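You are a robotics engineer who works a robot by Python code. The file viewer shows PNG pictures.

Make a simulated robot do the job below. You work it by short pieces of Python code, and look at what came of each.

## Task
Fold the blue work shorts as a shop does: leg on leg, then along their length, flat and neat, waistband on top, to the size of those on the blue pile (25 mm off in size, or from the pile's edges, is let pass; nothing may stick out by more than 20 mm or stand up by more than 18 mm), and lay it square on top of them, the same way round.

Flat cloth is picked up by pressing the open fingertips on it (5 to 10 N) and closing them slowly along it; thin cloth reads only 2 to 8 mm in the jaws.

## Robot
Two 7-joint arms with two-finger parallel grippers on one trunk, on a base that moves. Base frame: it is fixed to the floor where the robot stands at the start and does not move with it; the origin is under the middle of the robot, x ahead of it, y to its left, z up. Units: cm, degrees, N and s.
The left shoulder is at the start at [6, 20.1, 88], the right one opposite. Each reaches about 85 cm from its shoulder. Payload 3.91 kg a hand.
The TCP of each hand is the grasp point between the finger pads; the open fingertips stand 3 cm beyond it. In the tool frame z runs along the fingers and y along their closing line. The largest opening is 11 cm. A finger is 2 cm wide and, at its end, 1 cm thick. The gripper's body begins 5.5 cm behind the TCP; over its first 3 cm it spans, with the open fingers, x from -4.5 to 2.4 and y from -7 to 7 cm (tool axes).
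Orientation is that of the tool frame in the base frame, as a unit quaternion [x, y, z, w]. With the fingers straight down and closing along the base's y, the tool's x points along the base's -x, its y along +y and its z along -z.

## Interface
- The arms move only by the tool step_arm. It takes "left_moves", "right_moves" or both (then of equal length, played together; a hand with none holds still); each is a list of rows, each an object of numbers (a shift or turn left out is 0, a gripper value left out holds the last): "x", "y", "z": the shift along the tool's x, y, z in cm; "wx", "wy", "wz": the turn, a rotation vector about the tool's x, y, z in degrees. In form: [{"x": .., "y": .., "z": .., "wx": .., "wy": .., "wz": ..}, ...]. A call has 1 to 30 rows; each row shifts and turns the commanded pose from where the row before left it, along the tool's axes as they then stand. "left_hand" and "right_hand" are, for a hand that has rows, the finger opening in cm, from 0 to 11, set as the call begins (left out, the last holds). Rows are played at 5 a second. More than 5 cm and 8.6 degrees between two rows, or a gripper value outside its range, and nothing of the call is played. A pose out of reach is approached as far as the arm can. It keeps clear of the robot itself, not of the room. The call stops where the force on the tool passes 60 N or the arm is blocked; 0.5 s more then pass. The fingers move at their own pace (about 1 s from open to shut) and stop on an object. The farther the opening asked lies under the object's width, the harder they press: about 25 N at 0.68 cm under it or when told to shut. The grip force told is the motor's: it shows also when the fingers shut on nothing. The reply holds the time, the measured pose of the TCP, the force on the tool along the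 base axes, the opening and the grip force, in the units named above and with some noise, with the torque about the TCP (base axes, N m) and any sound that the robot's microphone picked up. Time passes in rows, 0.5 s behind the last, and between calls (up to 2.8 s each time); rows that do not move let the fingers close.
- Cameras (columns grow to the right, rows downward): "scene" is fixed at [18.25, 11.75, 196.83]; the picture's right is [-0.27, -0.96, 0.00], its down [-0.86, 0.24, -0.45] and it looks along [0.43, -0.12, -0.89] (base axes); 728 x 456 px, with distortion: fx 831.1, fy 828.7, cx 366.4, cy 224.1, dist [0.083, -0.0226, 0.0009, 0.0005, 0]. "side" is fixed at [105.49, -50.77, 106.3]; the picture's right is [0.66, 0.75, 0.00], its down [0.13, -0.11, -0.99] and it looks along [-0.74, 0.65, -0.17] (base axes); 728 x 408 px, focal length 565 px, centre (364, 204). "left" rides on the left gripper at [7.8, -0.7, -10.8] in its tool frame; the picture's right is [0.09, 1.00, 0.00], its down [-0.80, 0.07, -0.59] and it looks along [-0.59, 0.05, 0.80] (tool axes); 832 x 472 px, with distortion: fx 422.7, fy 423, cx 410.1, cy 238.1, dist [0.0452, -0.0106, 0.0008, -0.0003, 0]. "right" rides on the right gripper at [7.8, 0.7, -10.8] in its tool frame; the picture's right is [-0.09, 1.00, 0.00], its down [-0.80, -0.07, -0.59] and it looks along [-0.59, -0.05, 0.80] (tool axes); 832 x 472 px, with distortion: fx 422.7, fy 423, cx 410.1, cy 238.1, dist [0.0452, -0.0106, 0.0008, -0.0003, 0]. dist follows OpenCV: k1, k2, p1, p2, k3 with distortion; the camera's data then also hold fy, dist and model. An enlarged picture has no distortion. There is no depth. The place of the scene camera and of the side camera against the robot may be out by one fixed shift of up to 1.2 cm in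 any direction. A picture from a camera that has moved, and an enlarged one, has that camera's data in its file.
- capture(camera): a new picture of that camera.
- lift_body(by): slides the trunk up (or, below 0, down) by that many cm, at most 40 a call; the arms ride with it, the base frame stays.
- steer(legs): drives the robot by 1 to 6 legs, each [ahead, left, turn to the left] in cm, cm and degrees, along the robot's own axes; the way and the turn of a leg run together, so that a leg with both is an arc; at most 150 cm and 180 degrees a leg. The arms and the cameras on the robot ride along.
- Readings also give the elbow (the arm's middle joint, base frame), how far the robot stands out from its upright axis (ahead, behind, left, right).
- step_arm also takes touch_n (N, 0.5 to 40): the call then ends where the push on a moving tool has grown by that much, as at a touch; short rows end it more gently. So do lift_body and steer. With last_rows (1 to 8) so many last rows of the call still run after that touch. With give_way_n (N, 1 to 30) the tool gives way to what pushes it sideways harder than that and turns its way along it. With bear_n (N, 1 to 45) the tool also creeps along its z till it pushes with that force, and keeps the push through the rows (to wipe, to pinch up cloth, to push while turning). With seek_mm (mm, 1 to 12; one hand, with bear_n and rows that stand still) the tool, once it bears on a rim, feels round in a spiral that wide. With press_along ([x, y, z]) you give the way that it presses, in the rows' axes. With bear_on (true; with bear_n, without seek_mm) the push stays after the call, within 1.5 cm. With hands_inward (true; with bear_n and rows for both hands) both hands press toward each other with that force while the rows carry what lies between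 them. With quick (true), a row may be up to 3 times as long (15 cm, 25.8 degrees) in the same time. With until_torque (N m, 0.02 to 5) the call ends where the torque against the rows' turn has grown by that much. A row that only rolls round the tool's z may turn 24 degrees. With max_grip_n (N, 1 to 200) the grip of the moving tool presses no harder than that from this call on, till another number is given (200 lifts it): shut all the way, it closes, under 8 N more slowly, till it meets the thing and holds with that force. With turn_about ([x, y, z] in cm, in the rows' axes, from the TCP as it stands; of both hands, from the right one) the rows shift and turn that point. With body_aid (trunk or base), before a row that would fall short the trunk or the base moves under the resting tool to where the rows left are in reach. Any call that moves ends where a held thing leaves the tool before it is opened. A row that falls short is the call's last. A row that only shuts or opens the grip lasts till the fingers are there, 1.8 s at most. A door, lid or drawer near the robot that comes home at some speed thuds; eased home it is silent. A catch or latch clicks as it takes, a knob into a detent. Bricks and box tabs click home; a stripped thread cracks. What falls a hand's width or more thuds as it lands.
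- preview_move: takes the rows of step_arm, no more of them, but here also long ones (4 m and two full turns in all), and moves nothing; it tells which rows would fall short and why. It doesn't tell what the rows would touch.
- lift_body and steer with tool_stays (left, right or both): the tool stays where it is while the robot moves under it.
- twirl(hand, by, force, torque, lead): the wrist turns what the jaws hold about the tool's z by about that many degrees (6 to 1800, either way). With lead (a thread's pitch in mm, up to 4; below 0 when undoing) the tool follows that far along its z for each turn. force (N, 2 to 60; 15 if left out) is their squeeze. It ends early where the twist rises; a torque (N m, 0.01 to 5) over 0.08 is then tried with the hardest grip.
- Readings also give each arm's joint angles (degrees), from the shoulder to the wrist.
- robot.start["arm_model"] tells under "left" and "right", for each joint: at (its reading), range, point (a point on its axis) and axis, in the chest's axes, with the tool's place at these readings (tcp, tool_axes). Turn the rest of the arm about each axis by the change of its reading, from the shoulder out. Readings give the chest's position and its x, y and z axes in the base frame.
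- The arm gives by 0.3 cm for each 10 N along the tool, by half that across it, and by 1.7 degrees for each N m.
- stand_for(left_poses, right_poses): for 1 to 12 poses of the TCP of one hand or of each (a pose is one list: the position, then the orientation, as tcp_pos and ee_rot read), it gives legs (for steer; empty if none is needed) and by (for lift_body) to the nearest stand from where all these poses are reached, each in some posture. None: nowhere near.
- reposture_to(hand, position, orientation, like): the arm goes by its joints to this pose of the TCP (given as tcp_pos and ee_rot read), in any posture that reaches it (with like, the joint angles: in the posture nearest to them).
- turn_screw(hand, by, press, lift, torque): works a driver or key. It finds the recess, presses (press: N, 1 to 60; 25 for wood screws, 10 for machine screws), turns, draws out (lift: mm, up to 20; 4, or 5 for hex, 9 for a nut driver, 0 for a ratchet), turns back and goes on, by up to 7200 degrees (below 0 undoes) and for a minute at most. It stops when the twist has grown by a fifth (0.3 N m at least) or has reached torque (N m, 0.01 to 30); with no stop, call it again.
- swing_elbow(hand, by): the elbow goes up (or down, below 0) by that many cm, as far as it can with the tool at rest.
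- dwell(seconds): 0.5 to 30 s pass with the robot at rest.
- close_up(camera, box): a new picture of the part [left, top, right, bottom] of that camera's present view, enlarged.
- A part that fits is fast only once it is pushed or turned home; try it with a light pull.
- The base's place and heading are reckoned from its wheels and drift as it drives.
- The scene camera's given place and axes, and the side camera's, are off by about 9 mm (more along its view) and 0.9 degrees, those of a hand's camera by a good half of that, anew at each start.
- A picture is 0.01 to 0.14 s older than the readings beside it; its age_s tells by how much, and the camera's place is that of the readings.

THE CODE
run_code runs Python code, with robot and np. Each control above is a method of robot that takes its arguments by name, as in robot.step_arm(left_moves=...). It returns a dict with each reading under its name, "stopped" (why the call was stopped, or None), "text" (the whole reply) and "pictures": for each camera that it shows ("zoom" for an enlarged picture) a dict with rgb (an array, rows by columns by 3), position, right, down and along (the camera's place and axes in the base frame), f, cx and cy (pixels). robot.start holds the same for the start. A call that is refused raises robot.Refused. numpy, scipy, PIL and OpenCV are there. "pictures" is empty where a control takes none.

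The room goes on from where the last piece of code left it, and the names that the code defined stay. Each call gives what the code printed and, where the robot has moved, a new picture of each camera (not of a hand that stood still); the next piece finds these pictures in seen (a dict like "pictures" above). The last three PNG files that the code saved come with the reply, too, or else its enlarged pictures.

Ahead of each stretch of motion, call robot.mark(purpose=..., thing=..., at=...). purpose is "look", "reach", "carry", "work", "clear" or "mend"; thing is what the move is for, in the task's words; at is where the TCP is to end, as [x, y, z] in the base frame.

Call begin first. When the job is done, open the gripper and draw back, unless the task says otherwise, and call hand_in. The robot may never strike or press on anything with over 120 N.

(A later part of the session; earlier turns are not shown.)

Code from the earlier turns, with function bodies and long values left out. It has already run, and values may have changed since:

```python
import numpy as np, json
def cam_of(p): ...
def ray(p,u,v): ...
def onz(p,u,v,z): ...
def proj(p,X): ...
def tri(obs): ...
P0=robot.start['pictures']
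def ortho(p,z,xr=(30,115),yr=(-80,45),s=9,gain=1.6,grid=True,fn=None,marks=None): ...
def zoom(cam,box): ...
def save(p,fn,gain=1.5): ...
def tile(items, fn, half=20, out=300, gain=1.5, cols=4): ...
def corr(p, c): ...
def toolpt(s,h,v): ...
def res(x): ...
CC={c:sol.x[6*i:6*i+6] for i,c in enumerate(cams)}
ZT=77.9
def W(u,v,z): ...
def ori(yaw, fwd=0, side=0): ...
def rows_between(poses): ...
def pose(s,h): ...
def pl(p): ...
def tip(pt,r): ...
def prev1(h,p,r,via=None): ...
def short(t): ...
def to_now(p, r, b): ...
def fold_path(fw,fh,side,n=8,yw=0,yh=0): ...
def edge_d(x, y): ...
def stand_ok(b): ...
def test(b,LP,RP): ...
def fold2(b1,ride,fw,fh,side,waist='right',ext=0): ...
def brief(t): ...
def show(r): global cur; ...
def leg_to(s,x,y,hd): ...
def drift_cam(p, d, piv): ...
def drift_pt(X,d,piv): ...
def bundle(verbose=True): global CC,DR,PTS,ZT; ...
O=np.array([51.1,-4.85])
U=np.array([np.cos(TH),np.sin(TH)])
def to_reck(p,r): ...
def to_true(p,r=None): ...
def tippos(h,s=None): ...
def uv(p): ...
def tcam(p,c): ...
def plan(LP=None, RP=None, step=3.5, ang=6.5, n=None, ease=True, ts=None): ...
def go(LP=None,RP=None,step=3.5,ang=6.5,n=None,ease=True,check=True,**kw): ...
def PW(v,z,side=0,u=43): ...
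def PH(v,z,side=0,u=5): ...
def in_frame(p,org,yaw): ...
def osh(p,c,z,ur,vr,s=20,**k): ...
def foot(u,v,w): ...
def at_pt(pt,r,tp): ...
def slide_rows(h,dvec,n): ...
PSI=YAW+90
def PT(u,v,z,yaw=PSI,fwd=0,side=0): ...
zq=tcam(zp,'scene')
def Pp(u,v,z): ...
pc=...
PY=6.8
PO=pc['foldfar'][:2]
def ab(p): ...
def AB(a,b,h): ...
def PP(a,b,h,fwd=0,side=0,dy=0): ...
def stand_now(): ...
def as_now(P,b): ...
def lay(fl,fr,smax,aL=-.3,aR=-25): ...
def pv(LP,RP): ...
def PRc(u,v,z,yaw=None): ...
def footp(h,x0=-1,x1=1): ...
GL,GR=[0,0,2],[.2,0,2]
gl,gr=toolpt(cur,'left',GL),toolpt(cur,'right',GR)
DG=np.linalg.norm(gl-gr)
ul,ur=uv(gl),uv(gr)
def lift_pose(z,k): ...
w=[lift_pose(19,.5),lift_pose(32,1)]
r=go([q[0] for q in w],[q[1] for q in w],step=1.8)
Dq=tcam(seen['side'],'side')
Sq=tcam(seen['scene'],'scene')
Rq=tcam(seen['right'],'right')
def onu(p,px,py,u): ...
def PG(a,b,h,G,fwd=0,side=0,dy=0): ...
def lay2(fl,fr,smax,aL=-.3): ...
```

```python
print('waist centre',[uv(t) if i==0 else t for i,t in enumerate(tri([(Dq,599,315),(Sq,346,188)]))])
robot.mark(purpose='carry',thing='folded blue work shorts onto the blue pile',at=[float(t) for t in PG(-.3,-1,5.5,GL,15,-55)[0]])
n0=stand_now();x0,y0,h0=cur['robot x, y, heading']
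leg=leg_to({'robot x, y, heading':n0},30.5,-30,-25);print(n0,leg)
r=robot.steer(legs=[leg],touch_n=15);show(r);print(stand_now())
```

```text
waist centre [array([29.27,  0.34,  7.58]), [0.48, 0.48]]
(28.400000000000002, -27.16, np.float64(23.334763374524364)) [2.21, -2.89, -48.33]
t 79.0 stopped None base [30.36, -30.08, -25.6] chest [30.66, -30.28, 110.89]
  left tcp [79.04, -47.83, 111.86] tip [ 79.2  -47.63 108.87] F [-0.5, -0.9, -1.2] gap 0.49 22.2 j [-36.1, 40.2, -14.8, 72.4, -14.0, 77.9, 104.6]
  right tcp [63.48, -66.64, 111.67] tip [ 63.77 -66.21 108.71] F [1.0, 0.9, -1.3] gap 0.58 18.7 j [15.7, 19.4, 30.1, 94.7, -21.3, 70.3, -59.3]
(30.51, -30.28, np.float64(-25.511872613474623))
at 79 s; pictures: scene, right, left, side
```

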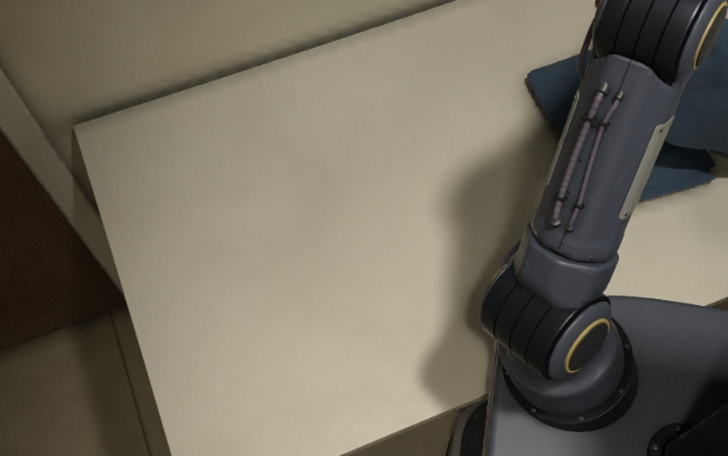

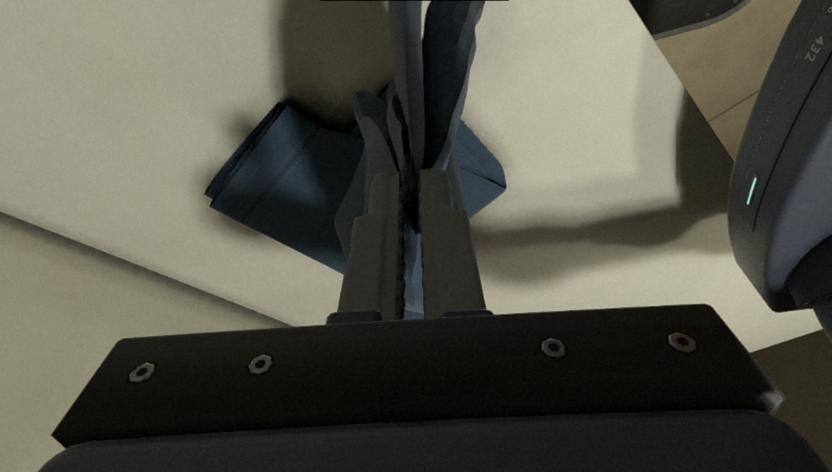

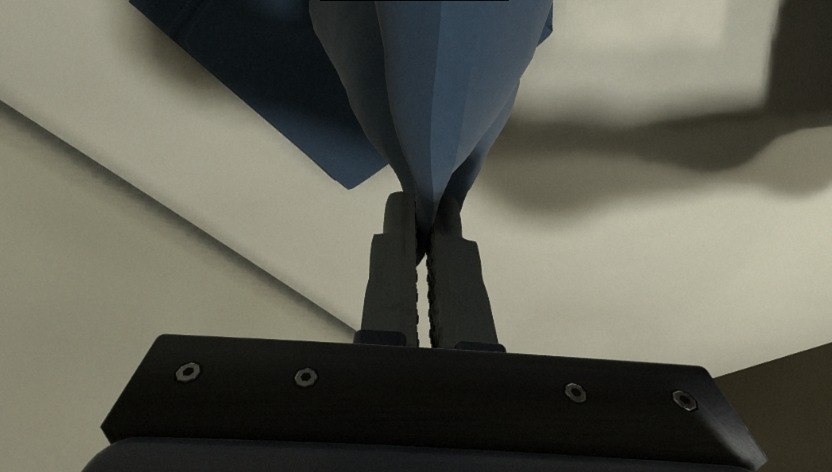

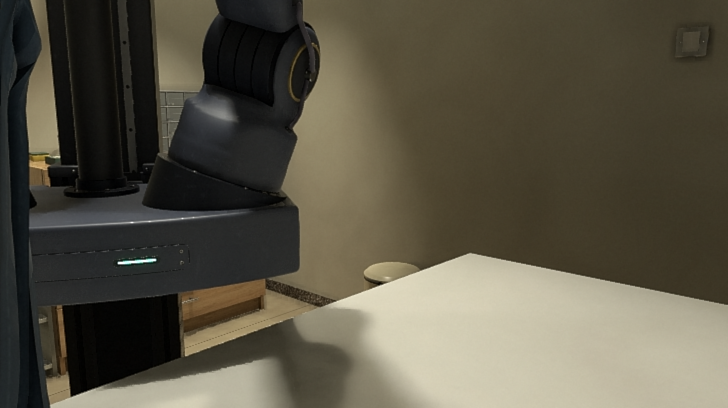

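```python
Rq=tcam(seen['right'],'right');Lq=tcam(seen['left'],'left');P3=dict(seen)
for n,p,u,v,z in [('waistfar',Rq,210,207,2.9),('waistnear',Rq,287.5,105,2.9),('foldnear',Rq,505,187,2.6),('foldfar',Lq,349,189,2.5),('faredge',Lq,135,4,2.9)]:
    print(n,ab(onz(p,u,v,ZT+z)),ab(pc[n]) if n in pc else '')
print('waistfar tri',[ab(t) if i==0 else t for i,t in enumerate(tri([(Rq,210,207),(zq,565,52)]))])
print('waistnear tri',[ab(t) if i==0 else t for i,t in enumerate(tri([(Rq,287.5,105),(zq,679,211)]))])
print('foldnear tri',[ab(t) if i==0 else t for i,t in enumerate(tri([(Rq,505,187),(zq,457,393)]))])
gl,gr=toolpt(cur,'left',GL),toolpt(cur,'right',GR);print(ab(gl),ab(gr),np.linalg.norm(gl-gr))
def pair(ca,cb,h,ang,fl,fr,side,dyr=3):
    e=np.array([np.cos(np.radians(ang)),np.sin(np.radians(ang))])*DG/2
    return PG(ca+e[0],cb+e[1],h,GL,fl,side,ang),PG(ca-e[0],cb-e[1],h,GR,fr,side,ang+dyr)
c0=(ab(gl)+ab(gr))/2;d=ab(gl)-ab(gr);a0=np.degrees(np.arctan2(d[1],d[0]));print(c0,a0)
CA=-.2-DG/2
def carry(n=4):
    return [pair(c0[0]+(CA-c0[0])*k,c0[1]+(-28.5-c0[1])*k,32,a0*(1-k),5+10*k,10,-28*k) for k in np.linspace(0,1,n+1)[1:]]
LAY=[pair(CA,b,h,0,fl,fr,s,2) for b,h,fl,fr,s in [(-27.3,28.5,15,10,-30),(-23.3,23.5,14,10,-34),(-18,19.3,13,9,-39),(-11.5,14.5,11,8,-45),(-5.5,10,9,6,-51),(-.8,5.8,7,5,-55)]]
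OUT=[pair(CA,4,5.8,0,7,5,-55),pair(CA,7,11,0,7,5,-45)]
w=carry()+LAY+OUT
print(pv([q[0] for q in w],[q[1] for q in w]))
```

```text
waistfar [  0.35 -27.01   2.9 ] [  0.38 -25.65   2.9 ]
waistnear [-18.3  -27.17   2.9 ] [-18.16 -25.71   2.9 ]
foldnear [-26.35  -1.39   2.6 ] [-26.34   0.07   2.6 ]
foldfar [ 0.47 -0.95  2.5 ] [0.  0.  2.5]
faredge [  0.48 -26.34   2.9 ] 
waistfar tri [array([  1.41, -26.74,   1.61]), [0.22, 0.22]]
waistnear tri [array([-17.36, -26.9 ,   1.24]), [0.04, 0.04]]
foldnear tri [array([-25.9 ,  -0.48,   1.46]), [0.0, 0.0]]
[-17.49  -9.77  31.99] [-35.2  -26.61  31.79] 24.439507874361354
[-26.35 -18.19  31.89] 43.56960609210706
every row is in reach
at 80 s; pictures: scene, side
```

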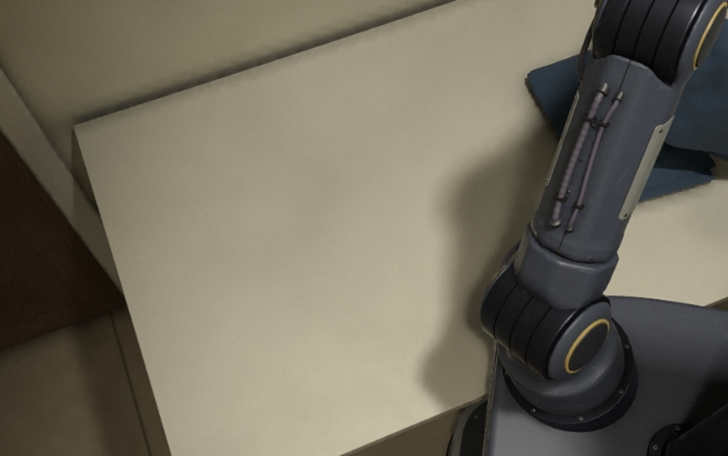

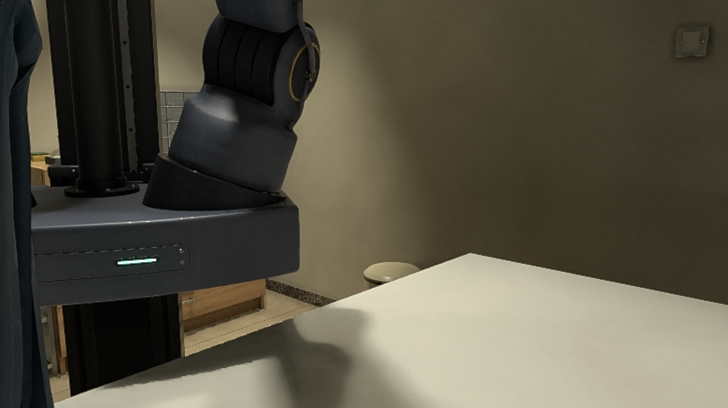

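```python
def ed(p):  # table frame: along depth, across
    q=np.array(p)[:2]-[39.4,32.57];c,s=np.cos(np.radians(7.1)),np.sin(np.radians(7.1));return np.array([q[0]*c+q[1]*s,-q[0]*s+q[1]*c])
S0=tcam(P0['scene'],'scene')
print('scene far edge',[ed(onz(S0,u,v,ZT)) for u,v in((73.3,125.7),(452,1))])
R0q=corr(P0['right'],CC['right']);print('near edge at start',[ed(onz(R0q,u,v,ZT)) for u,v in((10,194),(400,116),(830,32))])
print('R far',[ed(onz(Rq,u,v,ZT)) for u,v in((0,211),(295,326))],'R near',[ed(onz(Rq,u,v,ZT)) for u,v in((629,0),(730,152))])
print('L far',[ed(onz(Lq,u,v,ZT)) for u,v in((0,98),(357,331))],'L left',[ed(onz(Lq,u,v,ZT)) for u,v in((715,378),(831,343))])
print('waistfar by both hands',[ab(t) if i==0 else t for i,t in enumerate(tri([(Rq,210,207),(Lq,131,2)]))])
CUR=dict(seen);CUR.update(left=P3['left'],right=P3['right'])
save(zoom('right',[180,70,380,250]),'a.png',3);save(zoom('left',[100,0,400,200]),'b.png',3);save(zoom('right',[430,100,540,230]),'c.png',3)
```

```text
scene far edge [array([68.84,  0.09]), array([ 68.95, -70.93])]
near edge at start [array([ -0.35, -99.38]), array([ -0.33, -55.93]), array([  0.49, -17.54])]
R far [array([  68.52, -121.08]), array([ 68.75, -77.25])] R near [array([  0.1, -83.2]), array([  0.17, -57.6 ])]
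L far [array([  68.72, -106.65]), array([ 69.17, -53.62])] L left [array([27.76, -1.06]), array([10.13, -0.96])]
waistfar by both hands [array([  1.1 , -26.84,   2.13]), [0.06, 0.06]]
at 80 s; pictures: a.png, b.png, c.png
```

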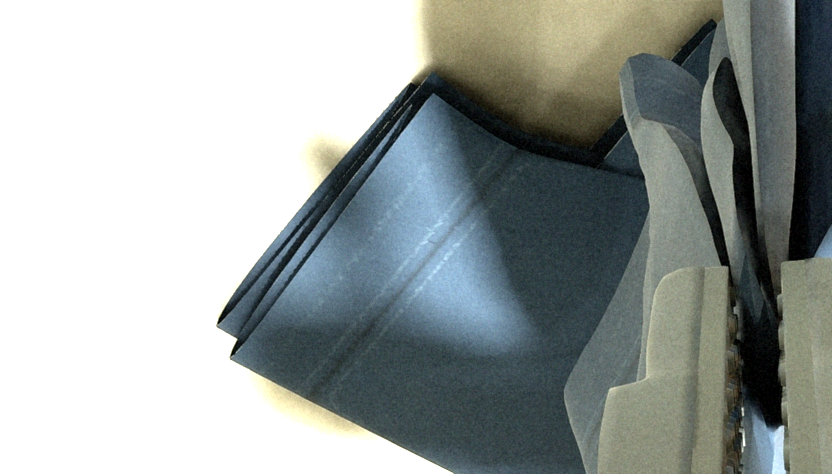

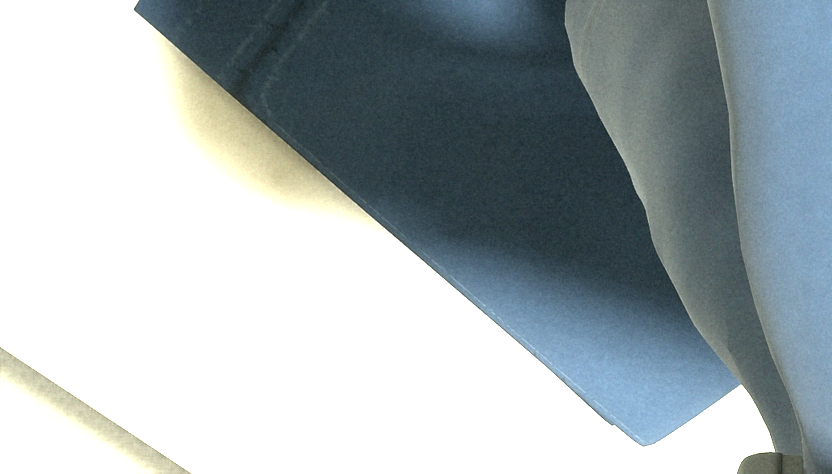

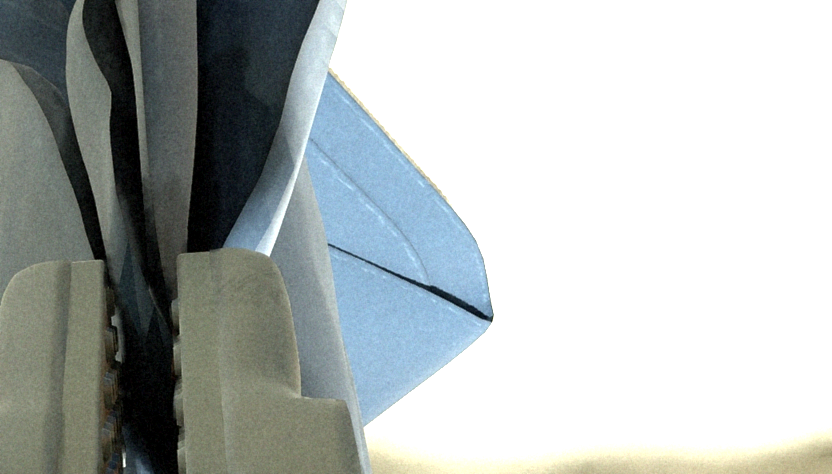

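```python
for n,u,v,z in [('inner hem a',330+168*.371*1.0,30+392*.44,12),('inner hem',366,204,8),('inner hem2',378,206,12),('flute',510,163,12),('outer hem',538,175,12)]:
    print(n,uv(onz(Sq,u,v,ZT+z)))
c,s=np.cos(np.radians(PY)),np.sin(np.radians(PY))
DRIFT=[np.array([-.2*c-1.05*s,-.2*s+1.05*c,0]),cur['robot x, y, heading']]
def gpts(): return to_true(toolpt(cur,'left',GL)),to_true(toolpt(cur,'right',GR))
gl,gr=gpts();c0=(ab(gl)+ab(gr))/2;DG=24.6;CA=-.3-DG/2
def carry(bs,hs,n=4):
    return [pair(c0[0]+(CA-c0[0])*k,c0[1]+(bs-c0[1])*min(1,k*1.15),32+(hs-32)*k**2,a0*(1-k),5+13*k,10+2*k,-36*k) for k in np.linspace(0,1,n+1)[1:]]
for bs in (-33,-31.5,-30):
    LAY=[pair(CA,b,h,0,fl,fr,s,2) for b,h,fl,fr,s in [(bs+.3,24.5,18,12,-36),(bs+2.5,22,17,11,-37),(-23,21,15,10,-38),(-16,18.2,13,9,-41),(-10,14,11,8,-46),(-4.5,9.3,9,6,-51),(-.4,5.5,7,5,-55)]]
    w=carry(bs,30)+LAY+[pair(CA,4,5.8,0,7,5,-55),pair(CA,7,11,0,7,5,-45)]
    t=pv([to_reck(*q[0]) for q in w],[to_reck(*q[1]) for q in w]);print(bs,t)
```

```text
inner hem a [21.32 -4.08 12.  ]
inner hem [24.69 -1.32  8.  ]
inner hem2 [21.69 -1.93 12.  ]
flute [ 19.85 -22.89  12.  ]
outer hem [ 16.27 -25.59  12.  ]
-33 every row is in reach
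-31.5 every row is in reach
-30 every row is in reach
at 80 s; pictures: scene, side
```

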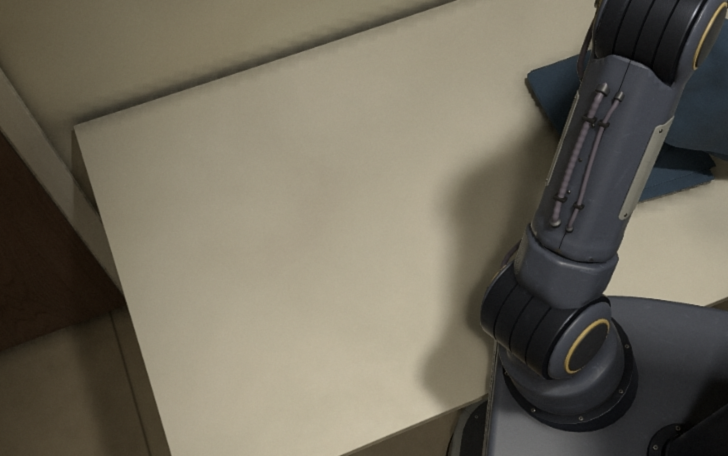

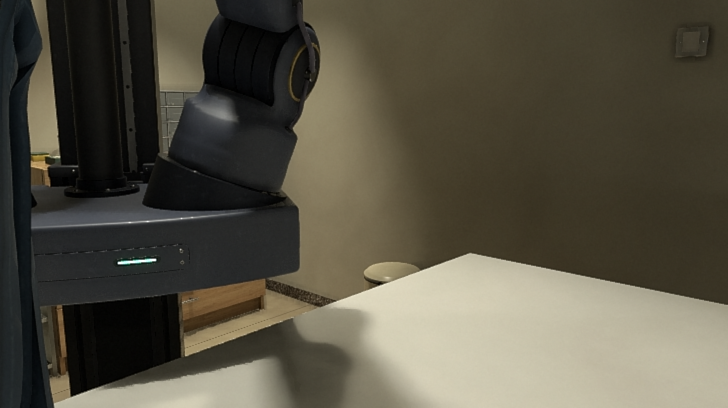

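```python
w=carry(-33,30.5)
r=go([q[0] for q in w],[q[1] for q in w],step=1.8,ang=4)
print([ab(g) for g in gpts()])
```

```text
t 83.9 stopped None base [30.35, -30.08, -25.6] chest [30.72, -30.28, 110.89]
  left tcp [98.52, -68.65, 109.95] tip [ 99.63 -70.21 107.64] F [-2.1, 1.0, -0.9] gap 0.49 22.1 j [-21.0, 82.4, 0.8, 2.0, -12.1, 63.3, 55.3]
  right tcp [74.49, -71.52, 109.99] tip [ 75.4  -73.12 107.62] F [1.8, 0.5, -0.6] gap 0.55 17.7 j [-11.7, 31.2, 9.5, 93.4, -68.8, 57.5, 15.2]
   ["left joints allow a turn about the tool's z of: [220.0, -110.0]", "right joints allow a turn about the tool's z of: [160.0, -190.0]"]
[array([ -0.33, -32.94,  30.53]), array([-24.85, -32.99,  30.5 ])]
at 84 s; pictures: scene, right, left, side
```

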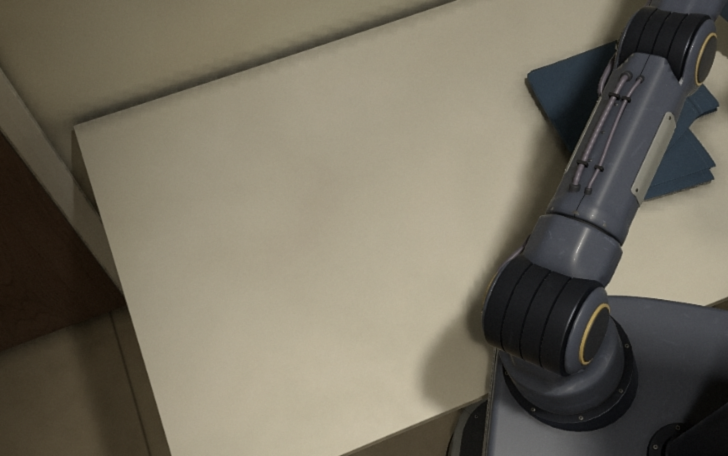

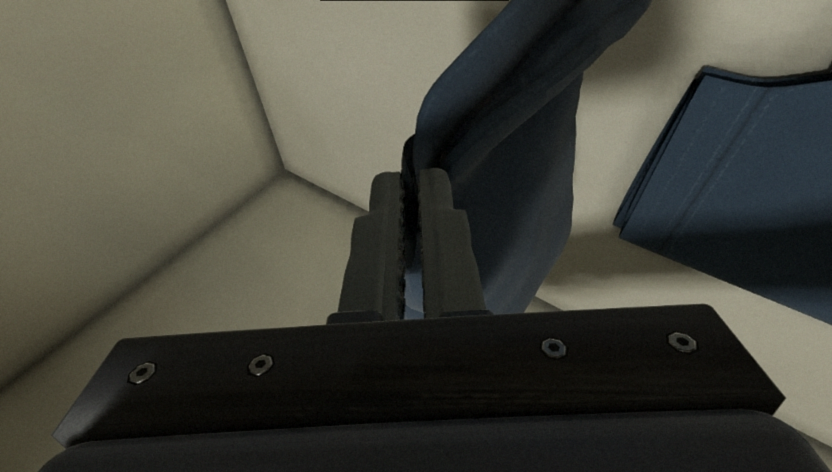

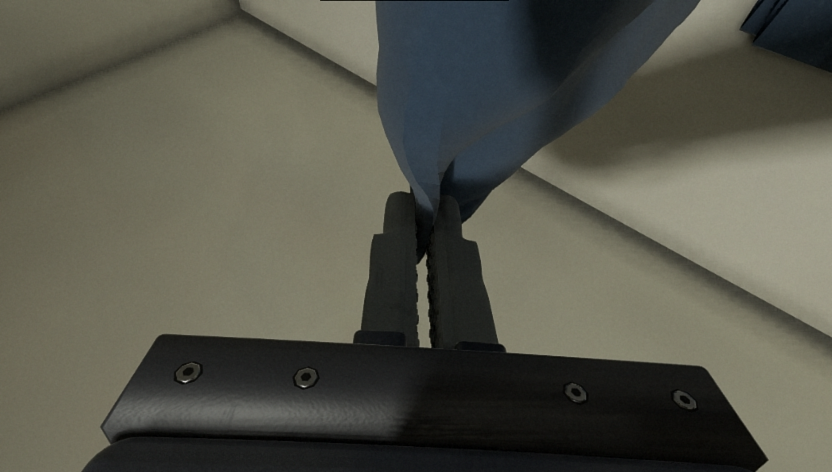

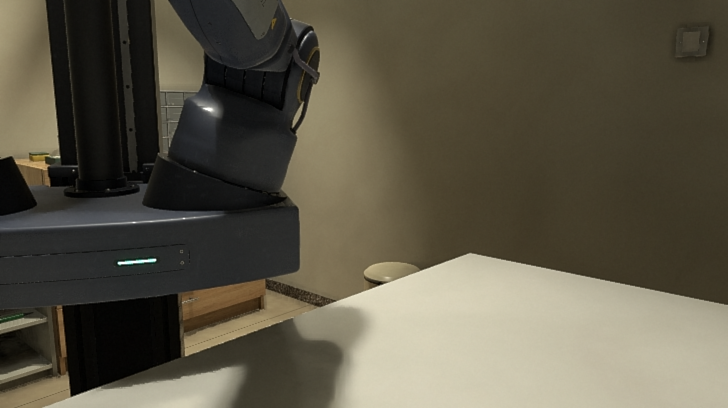

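```python
Rq=tcam(seen['right'],'right');Lq=tcam(seen['left'],'left')
print(ab(onz(Rq,619,236,ZT+2.5)),ab(onz(Rq,706,75,ZT+2.5)),ab(onz(Lq,754,44,ZT+2.5)))
print('waistfar',[ab(t) if i==0 else t for i,t in enumerate(tri([(Rq,619,236),(Lq,754,44)]))])
LAY=[pair(CA,b,h,0,fl,fr,s,2) for b,h,fl,fr,s in [(-32.2,26.3,18,12,-36),(-29.8,22.8,17,11,-37),(-24,21.3,15,10,-38),(-17,18.8,13,9,-41)]]
r=go([q[0] for q in LAY],[q[1] for q in LAY],step=1.1,ang=3)
print([ab(g) for g in gpts()])
```

```text
[  0.51 -25.9    2.5 ] [-18.07 -25.93   2.5 ] [  0.78 -25.97   2.5 ]
waistfar [array([  0.95, -25.92,   2.06]), [0.02, 0.02]]
t 90.0 stopped None base [30.35, -30.08, -25.6] chest [30.76, -30.17, 110.9]
  left tcp [96.87, -52.57, 98.14] tip [ 97.78 -54.38  95.93] F [-2.3, 0.6, -0.9] gap 0.49 22.2 j [3.0, 54.9, 13.2, 72.3, -10.2, 20.6, 40.7]
  right tcp [72.69, -55.36, 98.32] tip [ 73.45 -57.2   96.08] F [2.0, 0.7, 0.1] gap 0.55 18.8 j [-30.4, 50.2, 8.0, 102.1, -77.1, 66.0, 51.5]
   ["left joints allow a turn about the tool's z of: [250.0, -180.0]", "right joints allow a turn about the tool's z of: [120.0, -220.0]"]
[array([ -0.21, -16.93,  18.79]), array([-24.85, -16.87,  18.93])]
at 90 s; pictures: scene, right, left, side
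```

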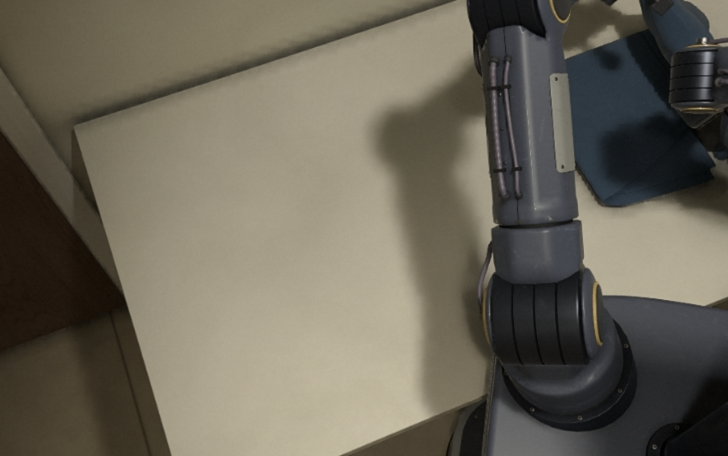

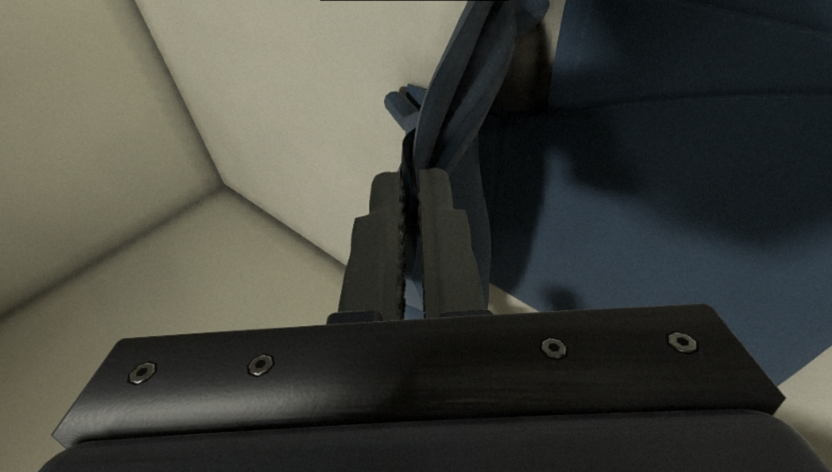

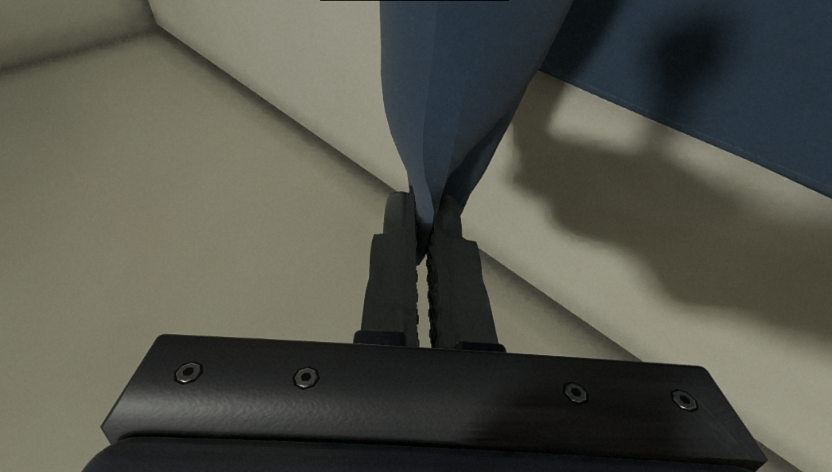

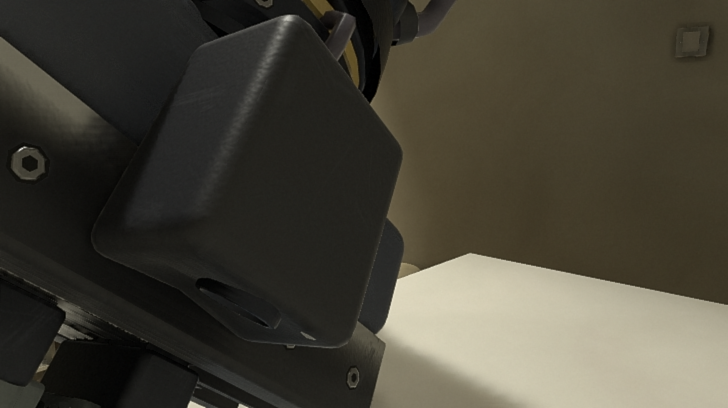

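```python
save(zoom('right',[370,0,620,170]),'a.png',3.2)
save(zoom('scene',[600,0,728,190]),'b.png',3)
```

```text
at 92 s; pictures: a.png, b.png
```

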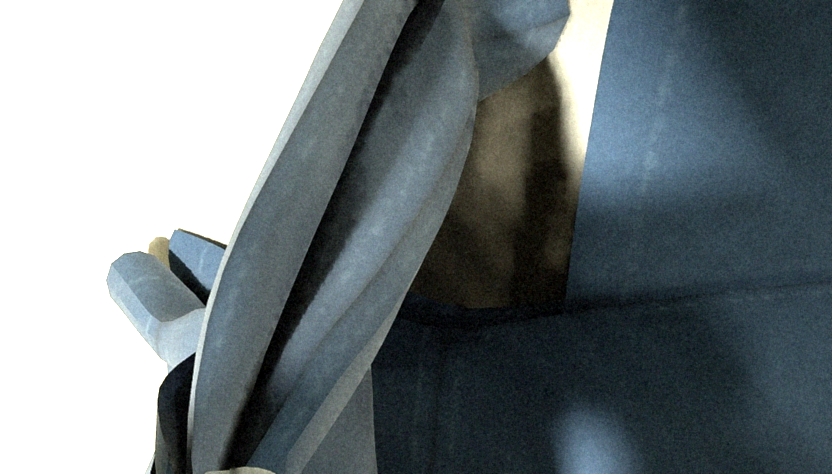

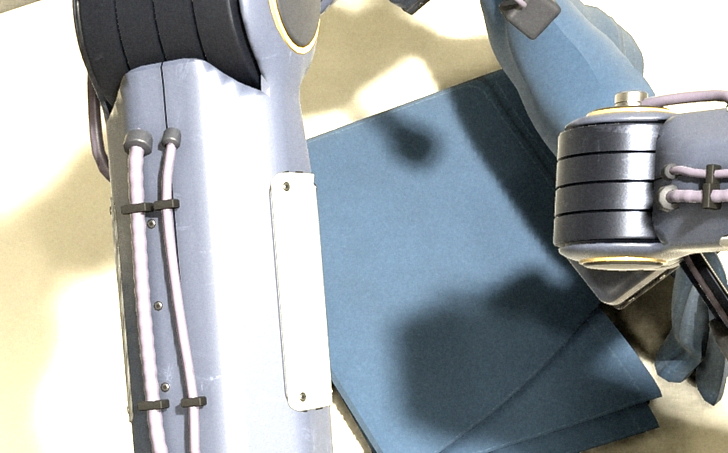

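```python
LAY=[pair(CA,b,h,0,fl,fr,s,2) for b,h,fl,fr,s in [(-10,14.6,11,8,-46),(-4.5,9.6,8,6,-51),(-.5,5.3,5,5,-55)]]
r=go([q[0] for q in LAY],[q[1] for q in LAY],step=1.0,ang=3)
print([ab(g) for g in gpts()])
def opl(p,c,z,ar=(-36,8),br=(-34,8),s=18,**k): return ortho(in_frame(tcam(p,c),PO,PY),ZT+z,xr=ar,yr=br,s=s,**k)
PILE=np.array([[0.3,0.1],[.6,-25.8],[-18,-25.9],[-19.6,-19.7],[-27.5,-19.6],[-27.6,-18.4],[-29.4,-18.3],[-28.3,-3],[-26.3,.1]])
opl(zoom('scene',[480,0,728,230]),'scene',3.8,gain=2.4,fn='a.png',marks=[PILE])
```

```text
t 97.4 stopped None base [30.35, -30.08, -25.6] chest [30.76, -30.02, 110.9]
  left tcp [95.09, -35.93, 84.24] tip [ 95.65 -38.34  82.54] F [-0.7, 0.3, 0.5] gap 0.49 22.3 j [52.1, 72.7, 47.4, 82.1, -13.2, 21.8, 2.0]
  right tcp [70.86, -38.78, 84.3] tip [ 71.48 -41.16  82.58] F [1.0, -0.4, 1.6] gap 0.55 18.5 j [-50.5, 87.4, 7.9, 78.2, -71.6, 83.0, 68.5]
   ["left joints allow a turn about the tool's z of: [210.0, -220.0]", "right joints allow a turn about the tool's z of: [120.0, -240.0]"]
[array([-0.29, -0.56,  5.23]), array([-24.84,  -0.53,   5.27])]
at 97 s; pictures: scene, right, left, side, a.png
```

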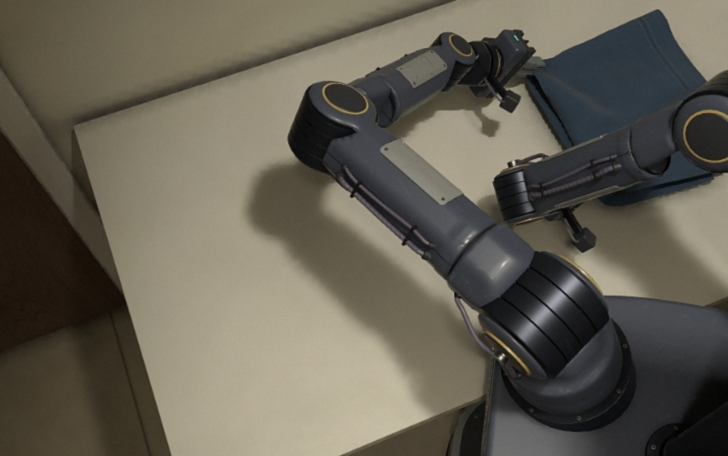

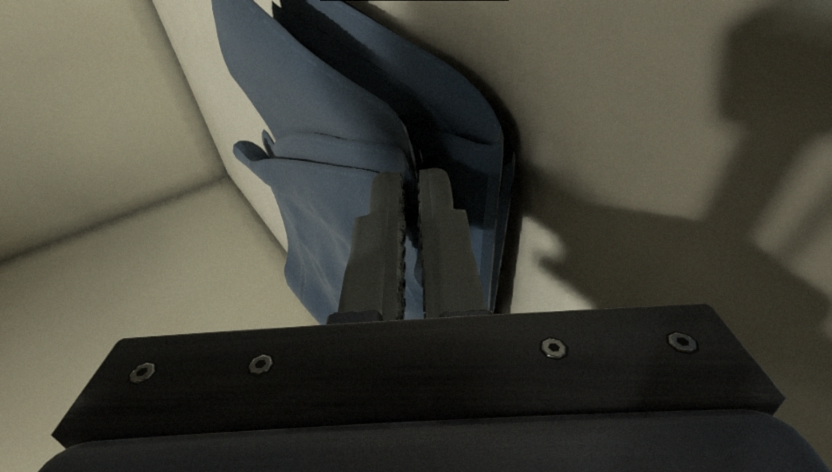

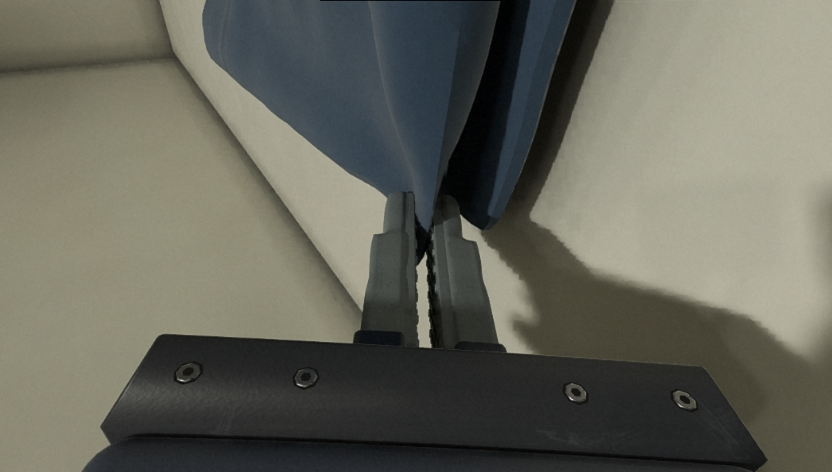

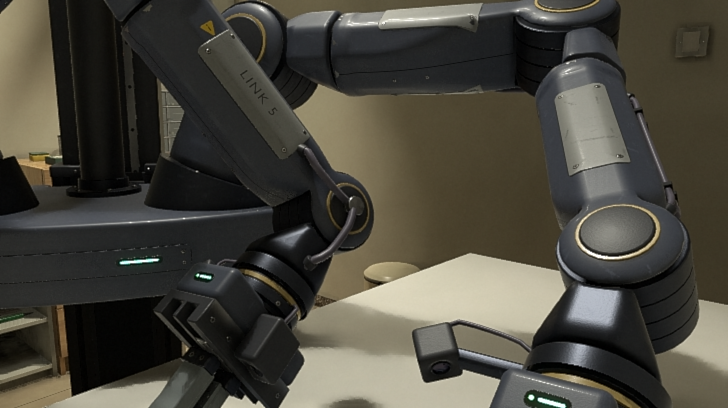

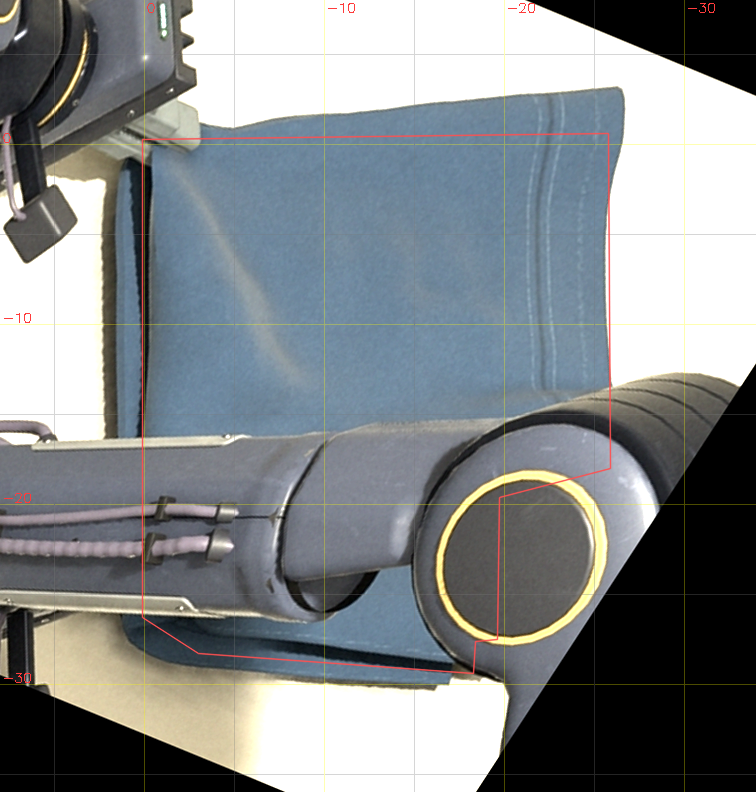

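```python
P4=dict(seen)
zr=zoom('right',[170,0,530,330]);save(zr,'a.png',2.4)
zl=zoom('left',[170,0,600,260]);save(zl,'b.png',2.4)
zs_=zoom('scene',[510,0,728,215]);save(zs_,'c.png',2.8)
```

```text
at 97 s; pictures: a.png, b.png, c.png
```

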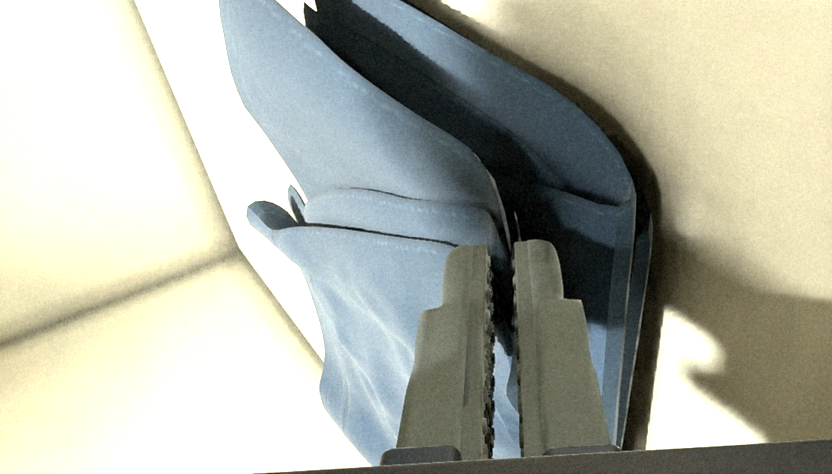

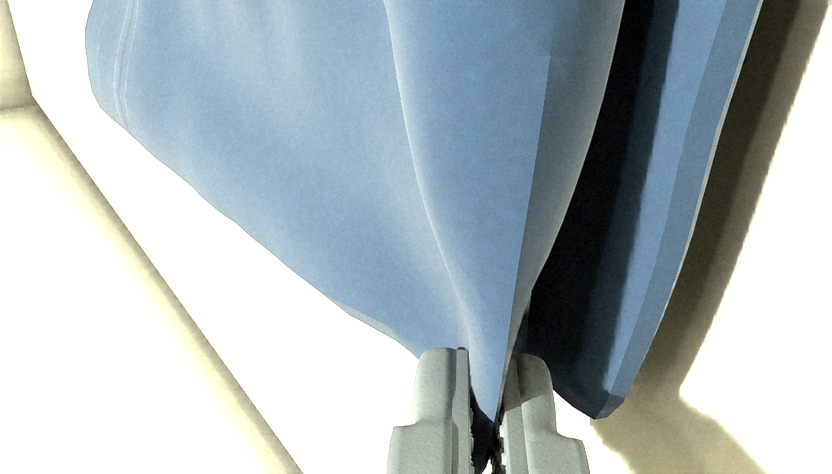

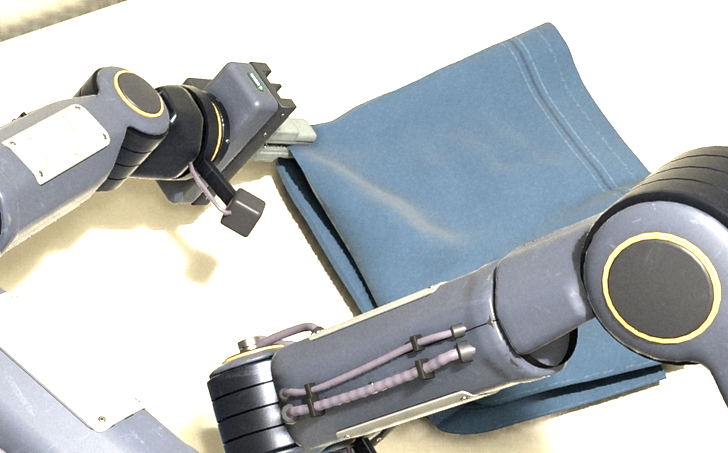

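```python
Zr,Zl,Zs=tcam(zr,'right'),tcam(zl,'left'),tcam(zs_,'scene')
def T(o):
    X,e=tri(o);return ab(X).round(2),e
print('waist far corner',T([(Zs,551,23),(Zl,98,102),(Zr,323,398)]),T([(Zs,551,23),(Zl,98,102)]),T([(Zs,551,23),(Zr,323,398)]))
print('band seam far',T([(Zs,515,38),(Zl,127,129)]))
print('pile foldfar',T([(Zs,277,162),(Zl,612,412)]))
for n,u,v in [('hem corner?',222,20),('hem edge',240,100),('waist low',293,186),('waist top',252,205),('seam',380,88),('notch',478,152)]:
    print(n,[ab(onz(Zr,u,v,ZT+z)).round(1) for z in (2.8,3.5,4.5,5.5)])
for n,u,v in [('seam',505,404),('seam',640,373),('hem',660,368)]:
    print(n,[ab(onz(Zs,u,v,ZT+z)).round(1) for z in (2.8,3.5,4.5)])
```

```text
waist far corner (array([  1.24, -25.43,   6.12]), [0.5, 0.19, 0.62]) (array([  1.24, -24.79,   6.34]), [0.05, 0.05]) (array([  1.06, -25.35,   6.14]), [0.55, 0.55])
band seam far (array([  1.09, -21.36,   6.22]), [0.04, 0.04])
pile foldfar (array([-0.18,  0.4 ,  2.34]), [0.1, 0.1])
hem corner? [array([-24.8, -31.4,   2.8]), array([-25.5, -28.2,   3.5]), array([-26.6, -23.7,   4.5]), array([-27.6, -19.2,   5.5])]
hem edge [array([-19.4, -34. ,   2.8]), array([-20.5, -30.7,   3.5]), array([-22.2, -25.9,   4.5]), array([-23.8, -21.1,   5.5])]
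waist low [array([-15.7, -27.6,   2.8]), array([-17.1, -24.7,   3.5]), array([-19.2, -20.6,   4.5]), array([-21.2, -16.5,   5.5])]
waist top [array([ -7. , -44.2,   2.8]), array([ -9.1, -40.1,   3.5]), array([-12.1, -34.2,   4.5]), array([-15.1, -28.2,   5.5])]
seam [array([-26.3, -11.1,   2.8]), array([-26.9,  -9.5,   3.5]), array([-27.8,  -7.2,   4.5]), array([-28.7,  -4.9,   5.5])]
notch [array([-26.1,  -4.9,   2.8]), array([-26.7,  -3.8,   3.5]), array([-27.6,  -2.2,   4.5]), array([-28.5,  -0.6,   5.5])]
seam [array([-27.1,  -5.2,   2.8]), array([-27.3,  -4.8,   3.5]), array([-27.7,  -4.3,   4.5])]
seam [array([-28.6, -16. ,   2.8]), array([-28.9, -15.5,   3.5]), array([-29.2, -14.9,   4.5])]
hem [array([-28.8, -17.6,   2.8]), array([-29.1, -17.2,   3.5]), array([-29.4, -16.5,   4.5])]
at 97 s; pictures: none, as the robot has not moved
```

```python
robot.mark(purpose='clear',thing='folded blue work shorts on the blue pile',at=[float(t) for t in PG(-.3,6,10,GL,5,-50)[0]])
w=[pair(CA-.3,-.45,5.45,0,5,5,-55,2)]
r=go([q[0] for q in w],[q[1] for q in w],n=4,left_hand=2.4,right_hand=2.4,max_grip_n=200)
w=[pair(CA-.3,3.5,6.8,0,5,5,-55,2),pair(CA-.3,5.5,11,0,5,5,-45,2)]
r=go([q[0] for q in w],[q[1] for q in w],step=1.0)
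opl(zoom('scene',[480,0,728,230]),'scene',4.5,gain=2.4,fn='a.png',marks=[PILE])
```

```text
t 99.0 stopped None base [30.35, -30.08, -25.6] chest [30.75, -30.01, 110.9]
  left tcp [94.83, -35.98, 84.42] tip [ 95.37 -38.38  82.7 ] F [-0.2, 1.3, -0.1] gap 2.4 0.1 j [51.8, 72.1, 47.1, 82.6, -13.2, 21.9, 2.3]
  right tcp [70.41, -38.81, 84.48] tip [ 71.03 -41.19  82.76] F [-0.4, 0.7, 1.5] gap 2.35 0.0 j [-50.7, 86.9, 8.0, 79.3, -71.4, 82.9, 69.0]
   ["left joints allow a turn about the tool's z of: [210.0, -220.0]", "right joints allow a turn about the tool's z of: [120.0, -240.0]"]
t 101.7 stopped None base [30.35, -30.08, -25.6] chest [30.75, -30.0, 110.86]
  left tcp [93.99, -30.15, 90.28] tip [ 94.5  -32.22  88.17] F [-0.3, 0.9, -0.1] gap 2.4 0.0 j [51.4, 54.7, 41.7, 89.7, -12.5, 26.7, 10.2]
  right tcp [69.78, -33.08, 90.17] tip [ 70.37 -35.14  88.07] F [-0.2, 0.4, 1.0] gap 2.35 0.2 j [-52.0, 79.0, 15.8, 79.0, -66.1, 84.7, 64.9]
   ["left joints allow a turn about the tool's z of: [220.0, -210.0]", "right joints allow a turn about the tool's z of: [140.0, -240.0]"]
at 102 s; pictures: scene, right, left, side, a.png
```

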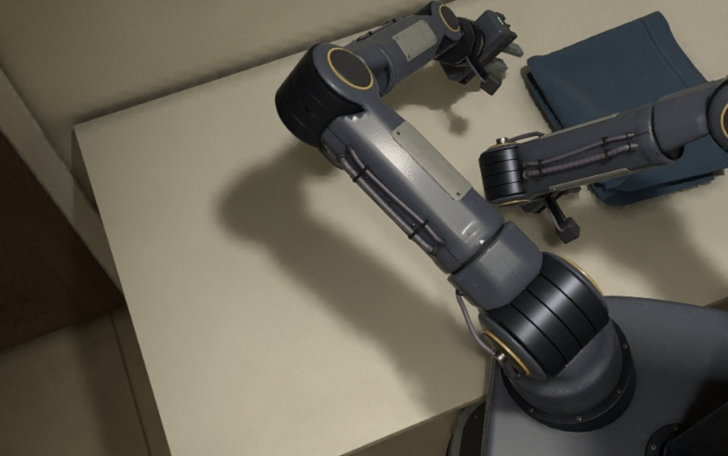

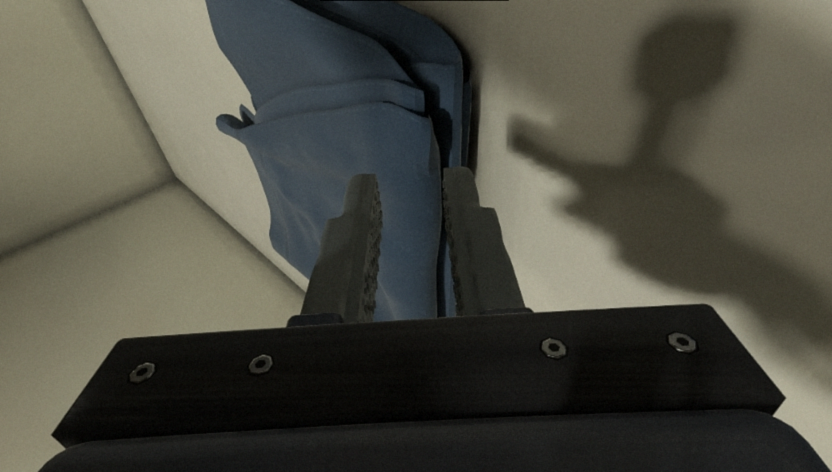

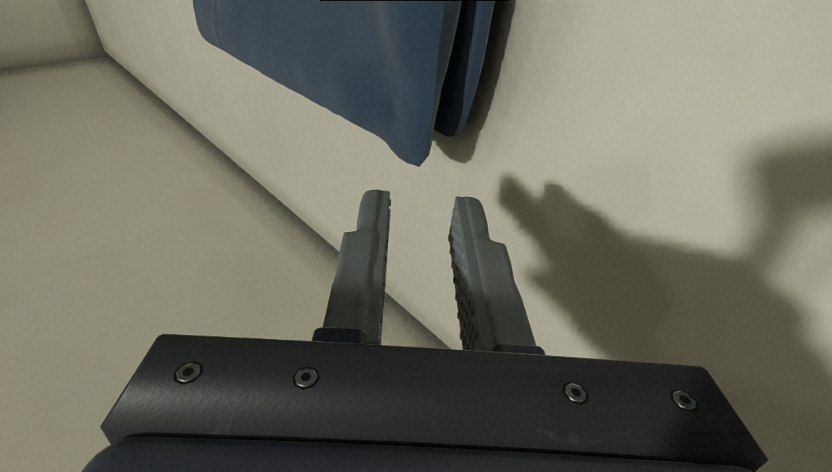

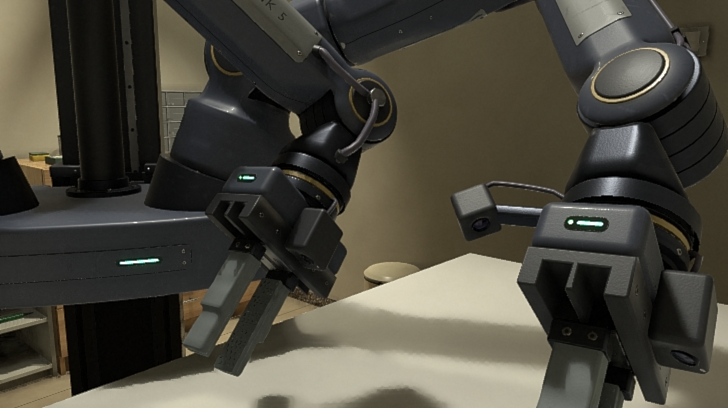

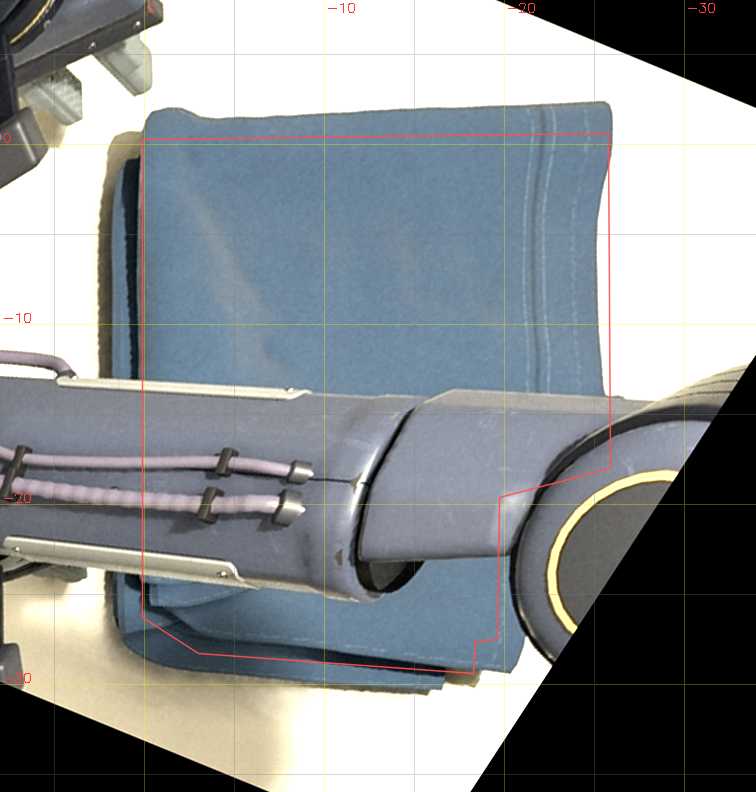

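```python
P5=dict(seen)
zr5=zoom('right',[190,0,490,170]);save(zr5,'a.png',2.4)
zl5=zoom('left',[180,0,520,190]);save(zl5,'b.png',2.4)
zs5=zoom('scene',[510,0,728,215]);save(zs5,'c.png',2.8)
zr5b=zoom('right',[190,90,490,330])
```

```text
at 102 s; pictures: a.png, b.png, c.png
```

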